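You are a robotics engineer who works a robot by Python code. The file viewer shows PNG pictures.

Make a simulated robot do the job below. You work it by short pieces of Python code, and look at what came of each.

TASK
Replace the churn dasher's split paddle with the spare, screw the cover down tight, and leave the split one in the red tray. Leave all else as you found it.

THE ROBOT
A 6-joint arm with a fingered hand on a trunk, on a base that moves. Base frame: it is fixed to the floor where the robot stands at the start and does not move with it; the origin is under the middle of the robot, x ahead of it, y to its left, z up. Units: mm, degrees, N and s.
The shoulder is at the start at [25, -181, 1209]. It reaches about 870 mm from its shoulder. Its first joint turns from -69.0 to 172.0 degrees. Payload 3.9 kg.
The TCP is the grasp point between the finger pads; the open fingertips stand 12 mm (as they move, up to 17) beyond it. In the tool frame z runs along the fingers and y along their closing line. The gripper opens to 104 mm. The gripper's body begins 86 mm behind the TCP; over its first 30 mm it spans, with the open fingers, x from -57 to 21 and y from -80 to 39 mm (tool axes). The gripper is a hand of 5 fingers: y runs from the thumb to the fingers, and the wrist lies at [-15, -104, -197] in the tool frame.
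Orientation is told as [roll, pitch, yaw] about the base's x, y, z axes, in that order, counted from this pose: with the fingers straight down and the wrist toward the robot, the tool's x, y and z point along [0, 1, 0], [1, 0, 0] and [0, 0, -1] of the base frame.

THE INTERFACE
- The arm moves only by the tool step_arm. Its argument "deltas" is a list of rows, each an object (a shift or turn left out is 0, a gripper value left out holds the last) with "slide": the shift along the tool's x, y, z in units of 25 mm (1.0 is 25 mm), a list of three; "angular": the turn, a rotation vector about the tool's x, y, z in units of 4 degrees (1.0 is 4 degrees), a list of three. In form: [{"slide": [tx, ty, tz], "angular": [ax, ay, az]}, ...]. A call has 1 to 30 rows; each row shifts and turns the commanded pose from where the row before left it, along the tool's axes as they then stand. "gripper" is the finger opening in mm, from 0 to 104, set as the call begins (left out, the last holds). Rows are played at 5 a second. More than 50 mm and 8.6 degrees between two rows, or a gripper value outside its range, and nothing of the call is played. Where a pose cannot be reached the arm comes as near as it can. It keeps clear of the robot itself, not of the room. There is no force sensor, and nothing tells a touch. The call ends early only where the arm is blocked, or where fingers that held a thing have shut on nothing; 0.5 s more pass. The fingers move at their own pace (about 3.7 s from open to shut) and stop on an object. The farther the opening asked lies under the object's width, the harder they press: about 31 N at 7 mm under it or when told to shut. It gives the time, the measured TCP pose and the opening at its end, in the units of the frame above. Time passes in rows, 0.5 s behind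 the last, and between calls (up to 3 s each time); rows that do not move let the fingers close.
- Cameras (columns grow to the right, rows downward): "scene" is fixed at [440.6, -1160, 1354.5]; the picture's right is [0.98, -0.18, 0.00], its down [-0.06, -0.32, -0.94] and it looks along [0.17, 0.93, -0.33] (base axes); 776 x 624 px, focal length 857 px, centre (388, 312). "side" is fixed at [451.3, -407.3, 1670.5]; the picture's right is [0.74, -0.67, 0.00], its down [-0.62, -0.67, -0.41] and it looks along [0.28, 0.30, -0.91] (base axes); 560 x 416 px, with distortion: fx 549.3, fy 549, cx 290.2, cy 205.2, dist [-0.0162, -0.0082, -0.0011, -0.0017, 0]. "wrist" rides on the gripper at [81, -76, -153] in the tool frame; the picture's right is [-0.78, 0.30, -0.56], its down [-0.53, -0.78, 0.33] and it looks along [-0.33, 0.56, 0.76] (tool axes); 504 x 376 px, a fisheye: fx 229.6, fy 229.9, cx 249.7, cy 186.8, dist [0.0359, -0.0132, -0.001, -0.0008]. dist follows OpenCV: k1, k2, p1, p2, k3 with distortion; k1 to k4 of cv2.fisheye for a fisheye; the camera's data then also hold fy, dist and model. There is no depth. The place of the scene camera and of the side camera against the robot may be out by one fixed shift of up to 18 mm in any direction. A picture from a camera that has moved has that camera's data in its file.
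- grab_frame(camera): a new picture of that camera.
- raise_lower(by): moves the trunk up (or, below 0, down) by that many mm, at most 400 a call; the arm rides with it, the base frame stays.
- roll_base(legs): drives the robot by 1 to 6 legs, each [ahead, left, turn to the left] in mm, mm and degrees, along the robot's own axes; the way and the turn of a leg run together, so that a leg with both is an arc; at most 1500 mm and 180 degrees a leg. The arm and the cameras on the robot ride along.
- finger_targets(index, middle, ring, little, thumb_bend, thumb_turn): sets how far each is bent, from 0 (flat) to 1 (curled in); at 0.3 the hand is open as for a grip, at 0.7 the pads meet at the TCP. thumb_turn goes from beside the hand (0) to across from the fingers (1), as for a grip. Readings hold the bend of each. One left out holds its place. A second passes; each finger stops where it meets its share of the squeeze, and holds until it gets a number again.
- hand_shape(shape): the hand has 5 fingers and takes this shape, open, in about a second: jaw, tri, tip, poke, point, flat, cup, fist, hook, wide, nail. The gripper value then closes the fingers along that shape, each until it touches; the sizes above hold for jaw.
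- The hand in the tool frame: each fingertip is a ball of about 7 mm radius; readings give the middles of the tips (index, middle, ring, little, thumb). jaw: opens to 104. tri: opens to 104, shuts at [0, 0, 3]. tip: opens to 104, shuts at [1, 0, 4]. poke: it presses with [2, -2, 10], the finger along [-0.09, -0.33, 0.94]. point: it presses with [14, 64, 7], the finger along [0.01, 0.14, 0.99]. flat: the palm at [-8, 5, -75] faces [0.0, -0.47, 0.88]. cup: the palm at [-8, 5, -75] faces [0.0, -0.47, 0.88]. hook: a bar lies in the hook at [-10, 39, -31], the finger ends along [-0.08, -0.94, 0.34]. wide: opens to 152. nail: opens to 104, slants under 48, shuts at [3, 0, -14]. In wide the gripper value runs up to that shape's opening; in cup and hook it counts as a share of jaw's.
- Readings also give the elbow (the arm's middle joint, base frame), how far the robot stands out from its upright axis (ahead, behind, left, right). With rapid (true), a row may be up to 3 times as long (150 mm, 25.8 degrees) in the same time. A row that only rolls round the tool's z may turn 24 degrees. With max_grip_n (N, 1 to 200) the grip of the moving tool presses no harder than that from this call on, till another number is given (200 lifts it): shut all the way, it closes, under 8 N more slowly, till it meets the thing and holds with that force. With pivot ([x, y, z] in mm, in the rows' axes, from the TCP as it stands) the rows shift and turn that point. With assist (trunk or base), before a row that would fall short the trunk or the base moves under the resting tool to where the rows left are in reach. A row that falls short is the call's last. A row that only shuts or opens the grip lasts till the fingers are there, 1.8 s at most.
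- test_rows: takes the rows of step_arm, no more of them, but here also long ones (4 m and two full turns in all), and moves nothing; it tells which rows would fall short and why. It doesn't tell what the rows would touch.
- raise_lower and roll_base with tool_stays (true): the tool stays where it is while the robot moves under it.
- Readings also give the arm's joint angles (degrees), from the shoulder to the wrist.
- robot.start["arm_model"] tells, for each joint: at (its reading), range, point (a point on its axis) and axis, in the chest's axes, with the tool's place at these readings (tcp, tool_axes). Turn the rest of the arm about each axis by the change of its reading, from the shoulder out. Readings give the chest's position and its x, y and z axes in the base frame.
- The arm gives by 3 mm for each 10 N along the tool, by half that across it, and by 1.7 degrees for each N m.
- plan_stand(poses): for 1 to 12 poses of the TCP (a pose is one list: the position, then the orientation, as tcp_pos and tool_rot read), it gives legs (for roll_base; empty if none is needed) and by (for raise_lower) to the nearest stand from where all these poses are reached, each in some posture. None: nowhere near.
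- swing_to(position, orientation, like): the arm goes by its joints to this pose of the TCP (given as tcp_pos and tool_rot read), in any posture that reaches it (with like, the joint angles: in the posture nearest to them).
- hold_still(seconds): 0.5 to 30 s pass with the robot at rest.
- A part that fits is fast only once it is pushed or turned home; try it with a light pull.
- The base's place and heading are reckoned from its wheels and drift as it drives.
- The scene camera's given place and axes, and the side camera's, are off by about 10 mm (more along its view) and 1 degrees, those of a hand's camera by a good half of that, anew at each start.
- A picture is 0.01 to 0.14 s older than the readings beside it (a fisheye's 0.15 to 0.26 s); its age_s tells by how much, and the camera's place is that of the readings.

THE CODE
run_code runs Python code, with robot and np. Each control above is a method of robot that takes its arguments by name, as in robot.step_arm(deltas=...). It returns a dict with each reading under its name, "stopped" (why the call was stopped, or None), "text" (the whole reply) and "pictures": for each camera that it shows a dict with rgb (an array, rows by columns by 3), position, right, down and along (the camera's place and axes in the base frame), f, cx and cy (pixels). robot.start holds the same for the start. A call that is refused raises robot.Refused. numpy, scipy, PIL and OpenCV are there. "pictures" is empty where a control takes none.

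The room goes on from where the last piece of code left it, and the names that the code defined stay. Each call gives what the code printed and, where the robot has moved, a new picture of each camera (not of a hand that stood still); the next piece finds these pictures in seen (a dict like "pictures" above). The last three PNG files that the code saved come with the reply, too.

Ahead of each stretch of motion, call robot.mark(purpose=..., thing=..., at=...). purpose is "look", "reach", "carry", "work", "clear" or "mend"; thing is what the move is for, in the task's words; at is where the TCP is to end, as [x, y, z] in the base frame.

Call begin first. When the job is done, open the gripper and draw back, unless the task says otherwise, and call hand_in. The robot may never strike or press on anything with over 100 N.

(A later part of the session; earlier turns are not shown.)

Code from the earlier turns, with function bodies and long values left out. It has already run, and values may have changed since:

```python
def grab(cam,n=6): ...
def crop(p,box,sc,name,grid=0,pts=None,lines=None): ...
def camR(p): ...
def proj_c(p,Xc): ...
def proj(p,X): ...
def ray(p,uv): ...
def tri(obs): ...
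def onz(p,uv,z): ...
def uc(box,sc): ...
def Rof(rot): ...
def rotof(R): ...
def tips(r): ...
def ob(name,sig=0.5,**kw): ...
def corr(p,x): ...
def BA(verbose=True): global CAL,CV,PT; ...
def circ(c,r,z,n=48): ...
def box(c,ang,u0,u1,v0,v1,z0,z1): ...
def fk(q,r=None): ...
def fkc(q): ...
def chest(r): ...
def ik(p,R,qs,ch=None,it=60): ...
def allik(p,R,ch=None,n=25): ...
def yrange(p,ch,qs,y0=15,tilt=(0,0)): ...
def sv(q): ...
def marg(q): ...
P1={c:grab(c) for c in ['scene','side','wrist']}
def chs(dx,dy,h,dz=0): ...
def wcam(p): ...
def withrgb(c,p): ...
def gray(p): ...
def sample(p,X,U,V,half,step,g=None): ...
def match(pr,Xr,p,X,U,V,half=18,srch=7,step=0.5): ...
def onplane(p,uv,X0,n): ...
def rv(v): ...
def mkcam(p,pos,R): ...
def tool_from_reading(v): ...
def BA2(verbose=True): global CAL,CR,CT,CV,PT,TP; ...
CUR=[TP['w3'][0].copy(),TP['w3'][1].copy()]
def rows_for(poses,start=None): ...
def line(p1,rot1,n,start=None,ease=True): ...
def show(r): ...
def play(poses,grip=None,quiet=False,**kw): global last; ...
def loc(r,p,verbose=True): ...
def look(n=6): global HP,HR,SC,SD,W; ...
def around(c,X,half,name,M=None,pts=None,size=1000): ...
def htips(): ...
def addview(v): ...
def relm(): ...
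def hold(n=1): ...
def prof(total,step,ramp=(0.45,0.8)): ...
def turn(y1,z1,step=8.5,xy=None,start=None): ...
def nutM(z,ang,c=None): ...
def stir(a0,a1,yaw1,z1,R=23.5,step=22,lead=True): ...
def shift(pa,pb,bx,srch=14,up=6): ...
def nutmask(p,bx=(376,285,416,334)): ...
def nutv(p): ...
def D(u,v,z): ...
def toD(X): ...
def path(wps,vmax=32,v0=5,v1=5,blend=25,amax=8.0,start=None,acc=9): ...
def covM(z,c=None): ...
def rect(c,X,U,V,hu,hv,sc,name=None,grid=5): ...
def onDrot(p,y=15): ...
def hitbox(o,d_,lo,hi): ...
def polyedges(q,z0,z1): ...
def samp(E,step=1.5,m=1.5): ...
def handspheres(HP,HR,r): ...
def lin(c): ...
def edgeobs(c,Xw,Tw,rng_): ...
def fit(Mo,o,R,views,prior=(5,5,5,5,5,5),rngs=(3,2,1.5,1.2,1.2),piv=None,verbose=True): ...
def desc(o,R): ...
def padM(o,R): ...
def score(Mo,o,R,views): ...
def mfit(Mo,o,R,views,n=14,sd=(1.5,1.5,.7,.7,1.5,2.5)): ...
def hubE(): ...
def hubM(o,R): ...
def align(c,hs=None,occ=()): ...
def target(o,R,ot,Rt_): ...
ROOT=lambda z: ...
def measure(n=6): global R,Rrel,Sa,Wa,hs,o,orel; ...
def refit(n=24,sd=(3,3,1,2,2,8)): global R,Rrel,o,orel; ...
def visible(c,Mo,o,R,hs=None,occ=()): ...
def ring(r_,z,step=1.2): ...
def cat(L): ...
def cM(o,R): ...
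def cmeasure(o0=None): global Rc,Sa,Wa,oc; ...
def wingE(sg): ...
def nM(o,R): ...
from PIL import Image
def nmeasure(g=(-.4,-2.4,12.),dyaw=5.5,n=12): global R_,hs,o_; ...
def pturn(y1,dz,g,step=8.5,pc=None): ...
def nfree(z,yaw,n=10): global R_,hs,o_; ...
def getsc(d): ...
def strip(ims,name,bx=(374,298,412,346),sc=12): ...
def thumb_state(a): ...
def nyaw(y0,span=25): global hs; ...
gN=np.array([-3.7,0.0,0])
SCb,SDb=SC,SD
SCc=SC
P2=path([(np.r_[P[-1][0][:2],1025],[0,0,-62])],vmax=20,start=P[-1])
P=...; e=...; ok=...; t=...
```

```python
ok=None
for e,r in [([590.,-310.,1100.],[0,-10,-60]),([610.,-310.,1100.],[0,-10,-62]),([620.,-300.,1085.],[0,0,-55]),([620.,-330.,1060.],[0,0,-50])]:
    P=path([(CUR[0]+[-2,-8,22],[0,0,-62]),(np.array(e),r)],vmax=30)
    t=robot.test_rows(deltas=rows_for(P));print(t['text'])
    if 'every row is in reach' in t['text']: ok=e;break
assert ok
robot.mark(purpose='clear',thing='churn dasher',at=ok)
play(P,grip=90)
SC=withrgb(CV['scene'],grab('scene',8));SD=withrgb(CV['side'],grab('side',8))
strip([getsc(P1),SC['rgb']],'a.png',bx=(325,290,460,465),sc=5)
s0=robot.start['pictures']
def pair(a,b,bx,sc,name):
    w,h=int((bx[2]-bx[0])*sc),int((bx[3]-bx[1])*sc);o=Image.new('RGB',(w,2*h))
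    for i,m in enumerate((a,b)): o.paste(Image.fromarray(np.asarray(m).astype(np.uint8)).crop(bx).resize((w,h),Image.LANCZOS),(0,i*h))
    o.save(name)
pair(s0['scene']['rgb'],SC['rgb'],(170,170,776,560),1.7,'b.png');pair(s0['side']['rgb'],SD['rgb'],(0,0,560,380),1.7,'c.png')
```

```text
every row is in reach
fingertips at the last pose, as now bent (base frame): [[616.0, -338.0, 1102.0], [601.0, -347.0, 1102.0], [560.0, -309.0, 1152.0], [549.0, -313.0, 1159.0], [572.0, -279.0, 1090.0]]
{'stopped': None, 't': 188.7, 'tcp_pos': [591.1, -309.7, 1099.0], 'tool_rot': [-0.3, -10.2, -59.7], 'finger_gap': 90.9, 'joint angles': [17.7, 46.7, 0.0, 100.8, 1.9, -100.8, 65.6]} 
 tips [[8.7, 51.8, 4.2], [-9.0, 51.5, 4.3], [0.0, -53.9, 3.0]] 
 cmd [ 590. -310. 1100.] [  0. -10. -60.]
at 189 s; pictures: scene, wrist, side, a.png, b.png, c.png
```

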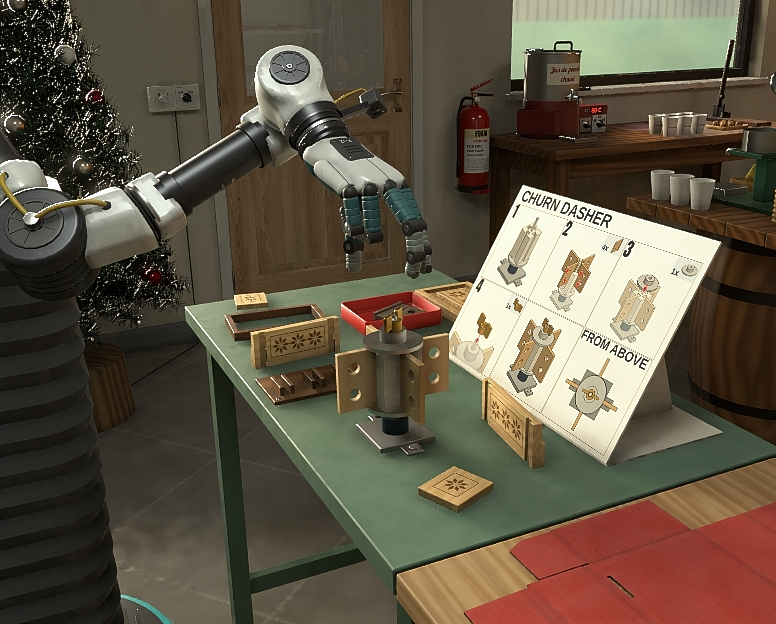

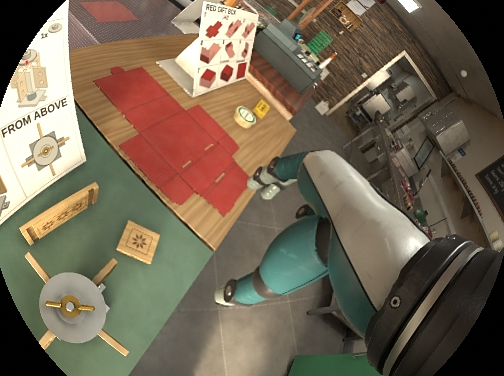

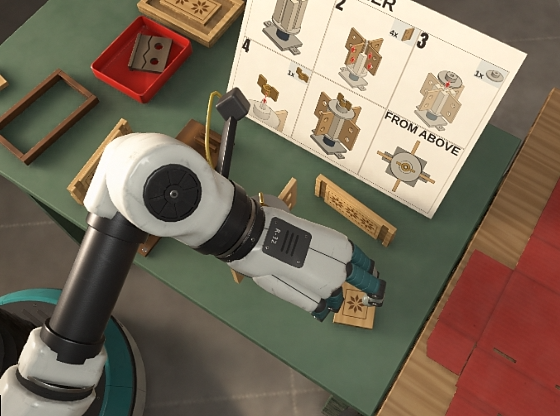

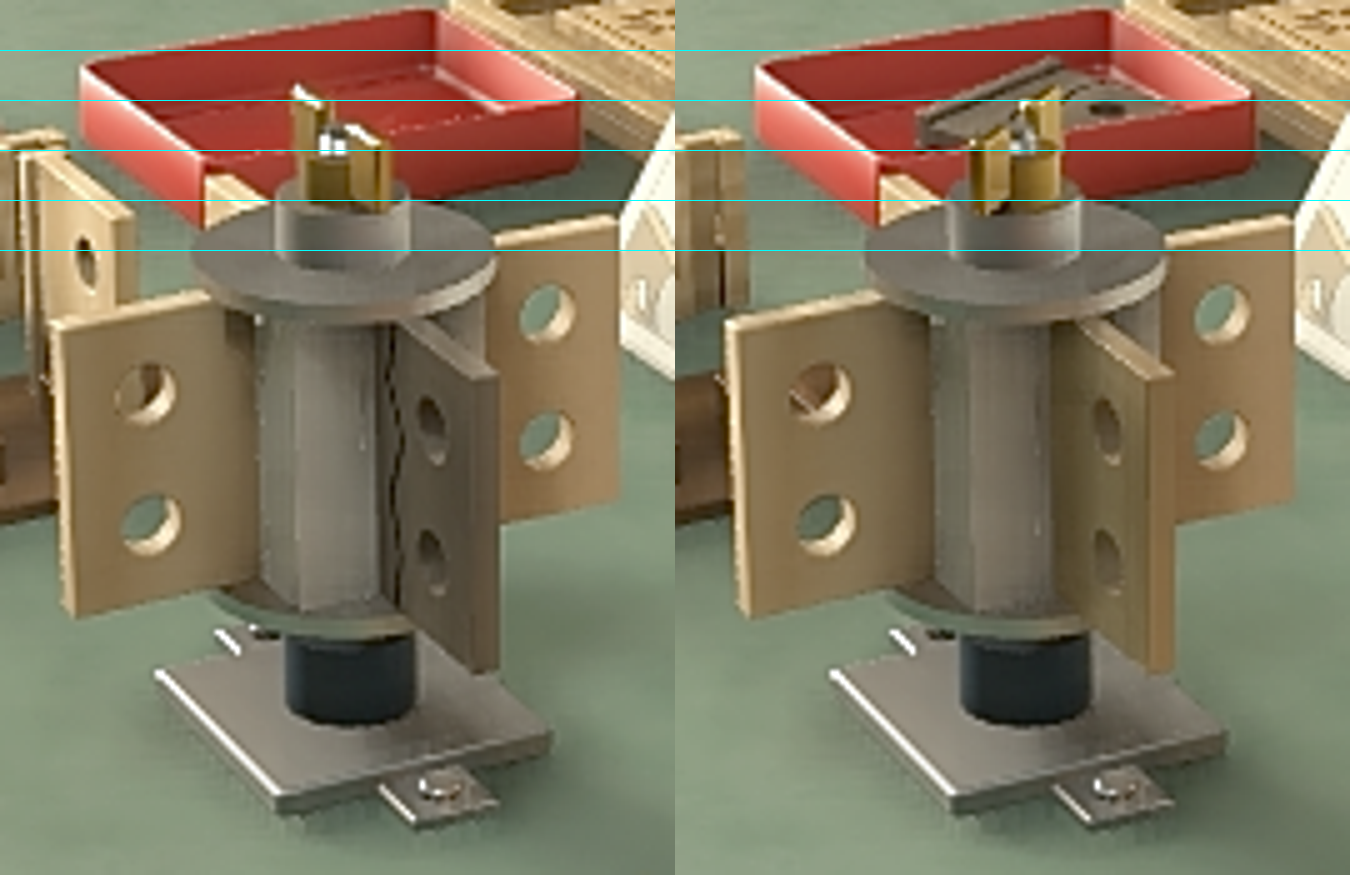

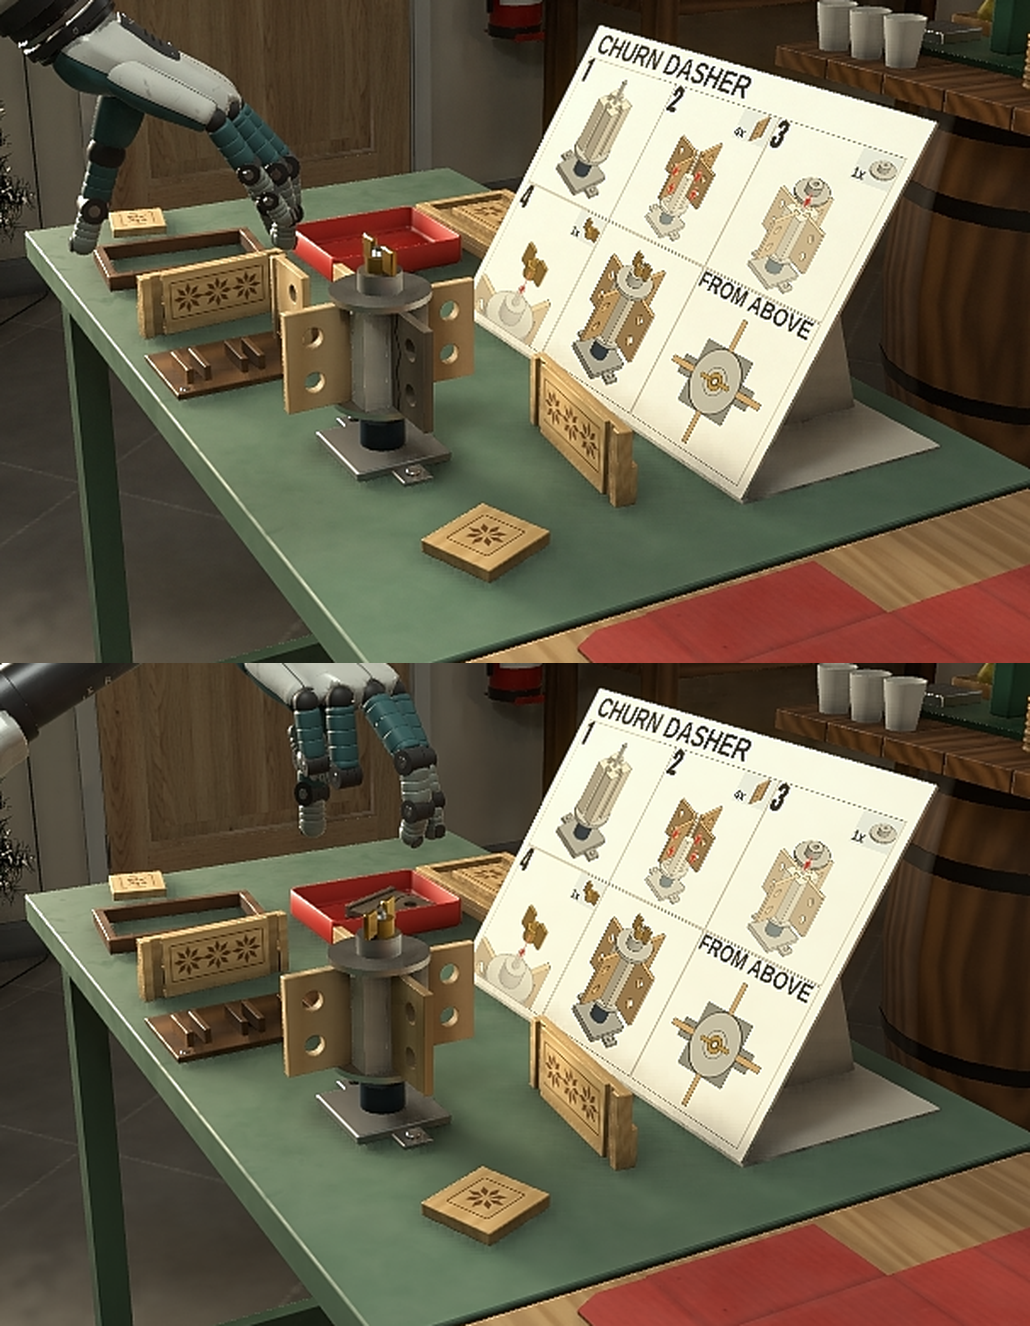

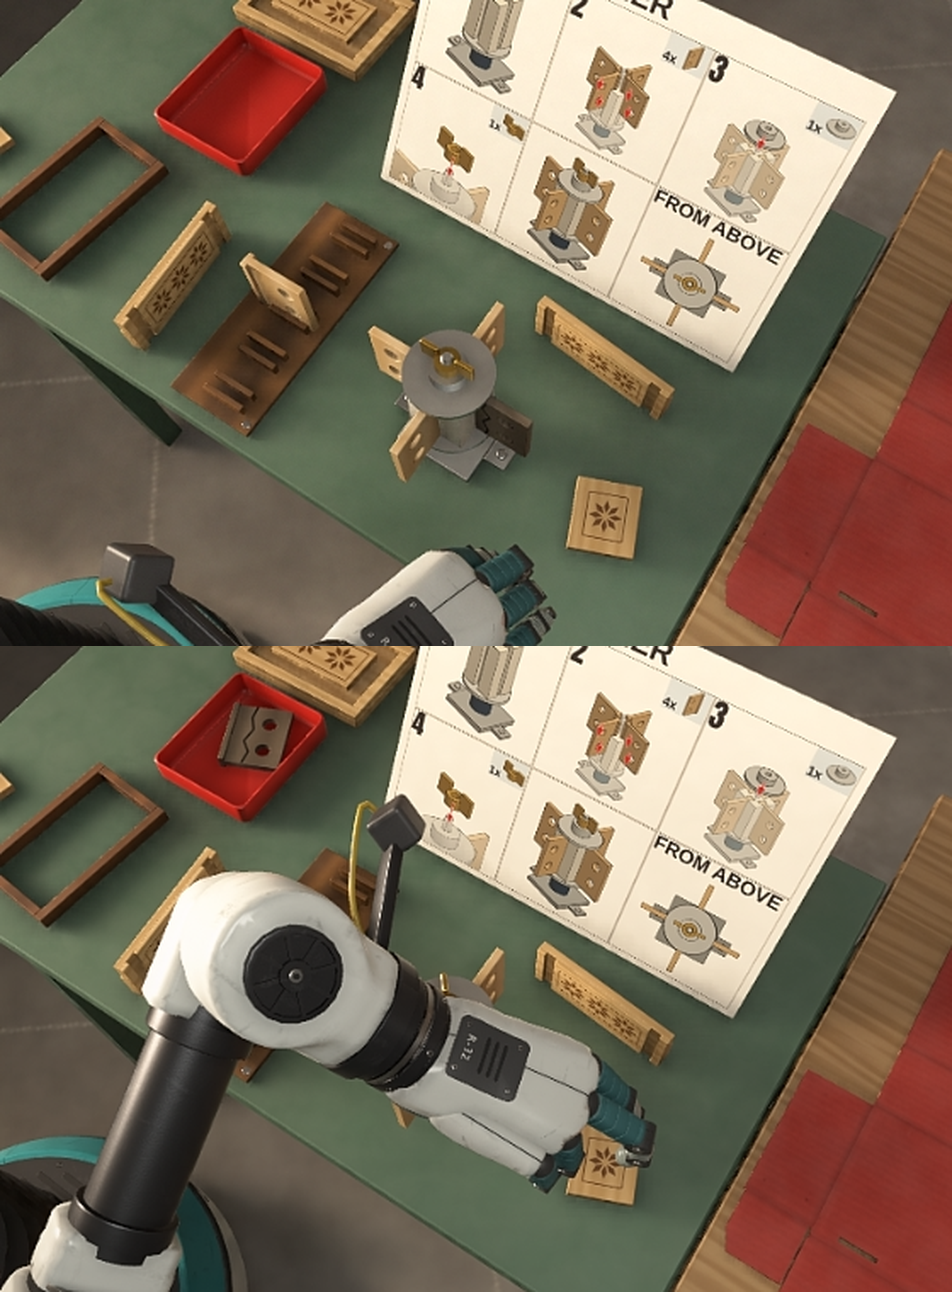

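Request:
hand_in()

```text
Handed in.
```

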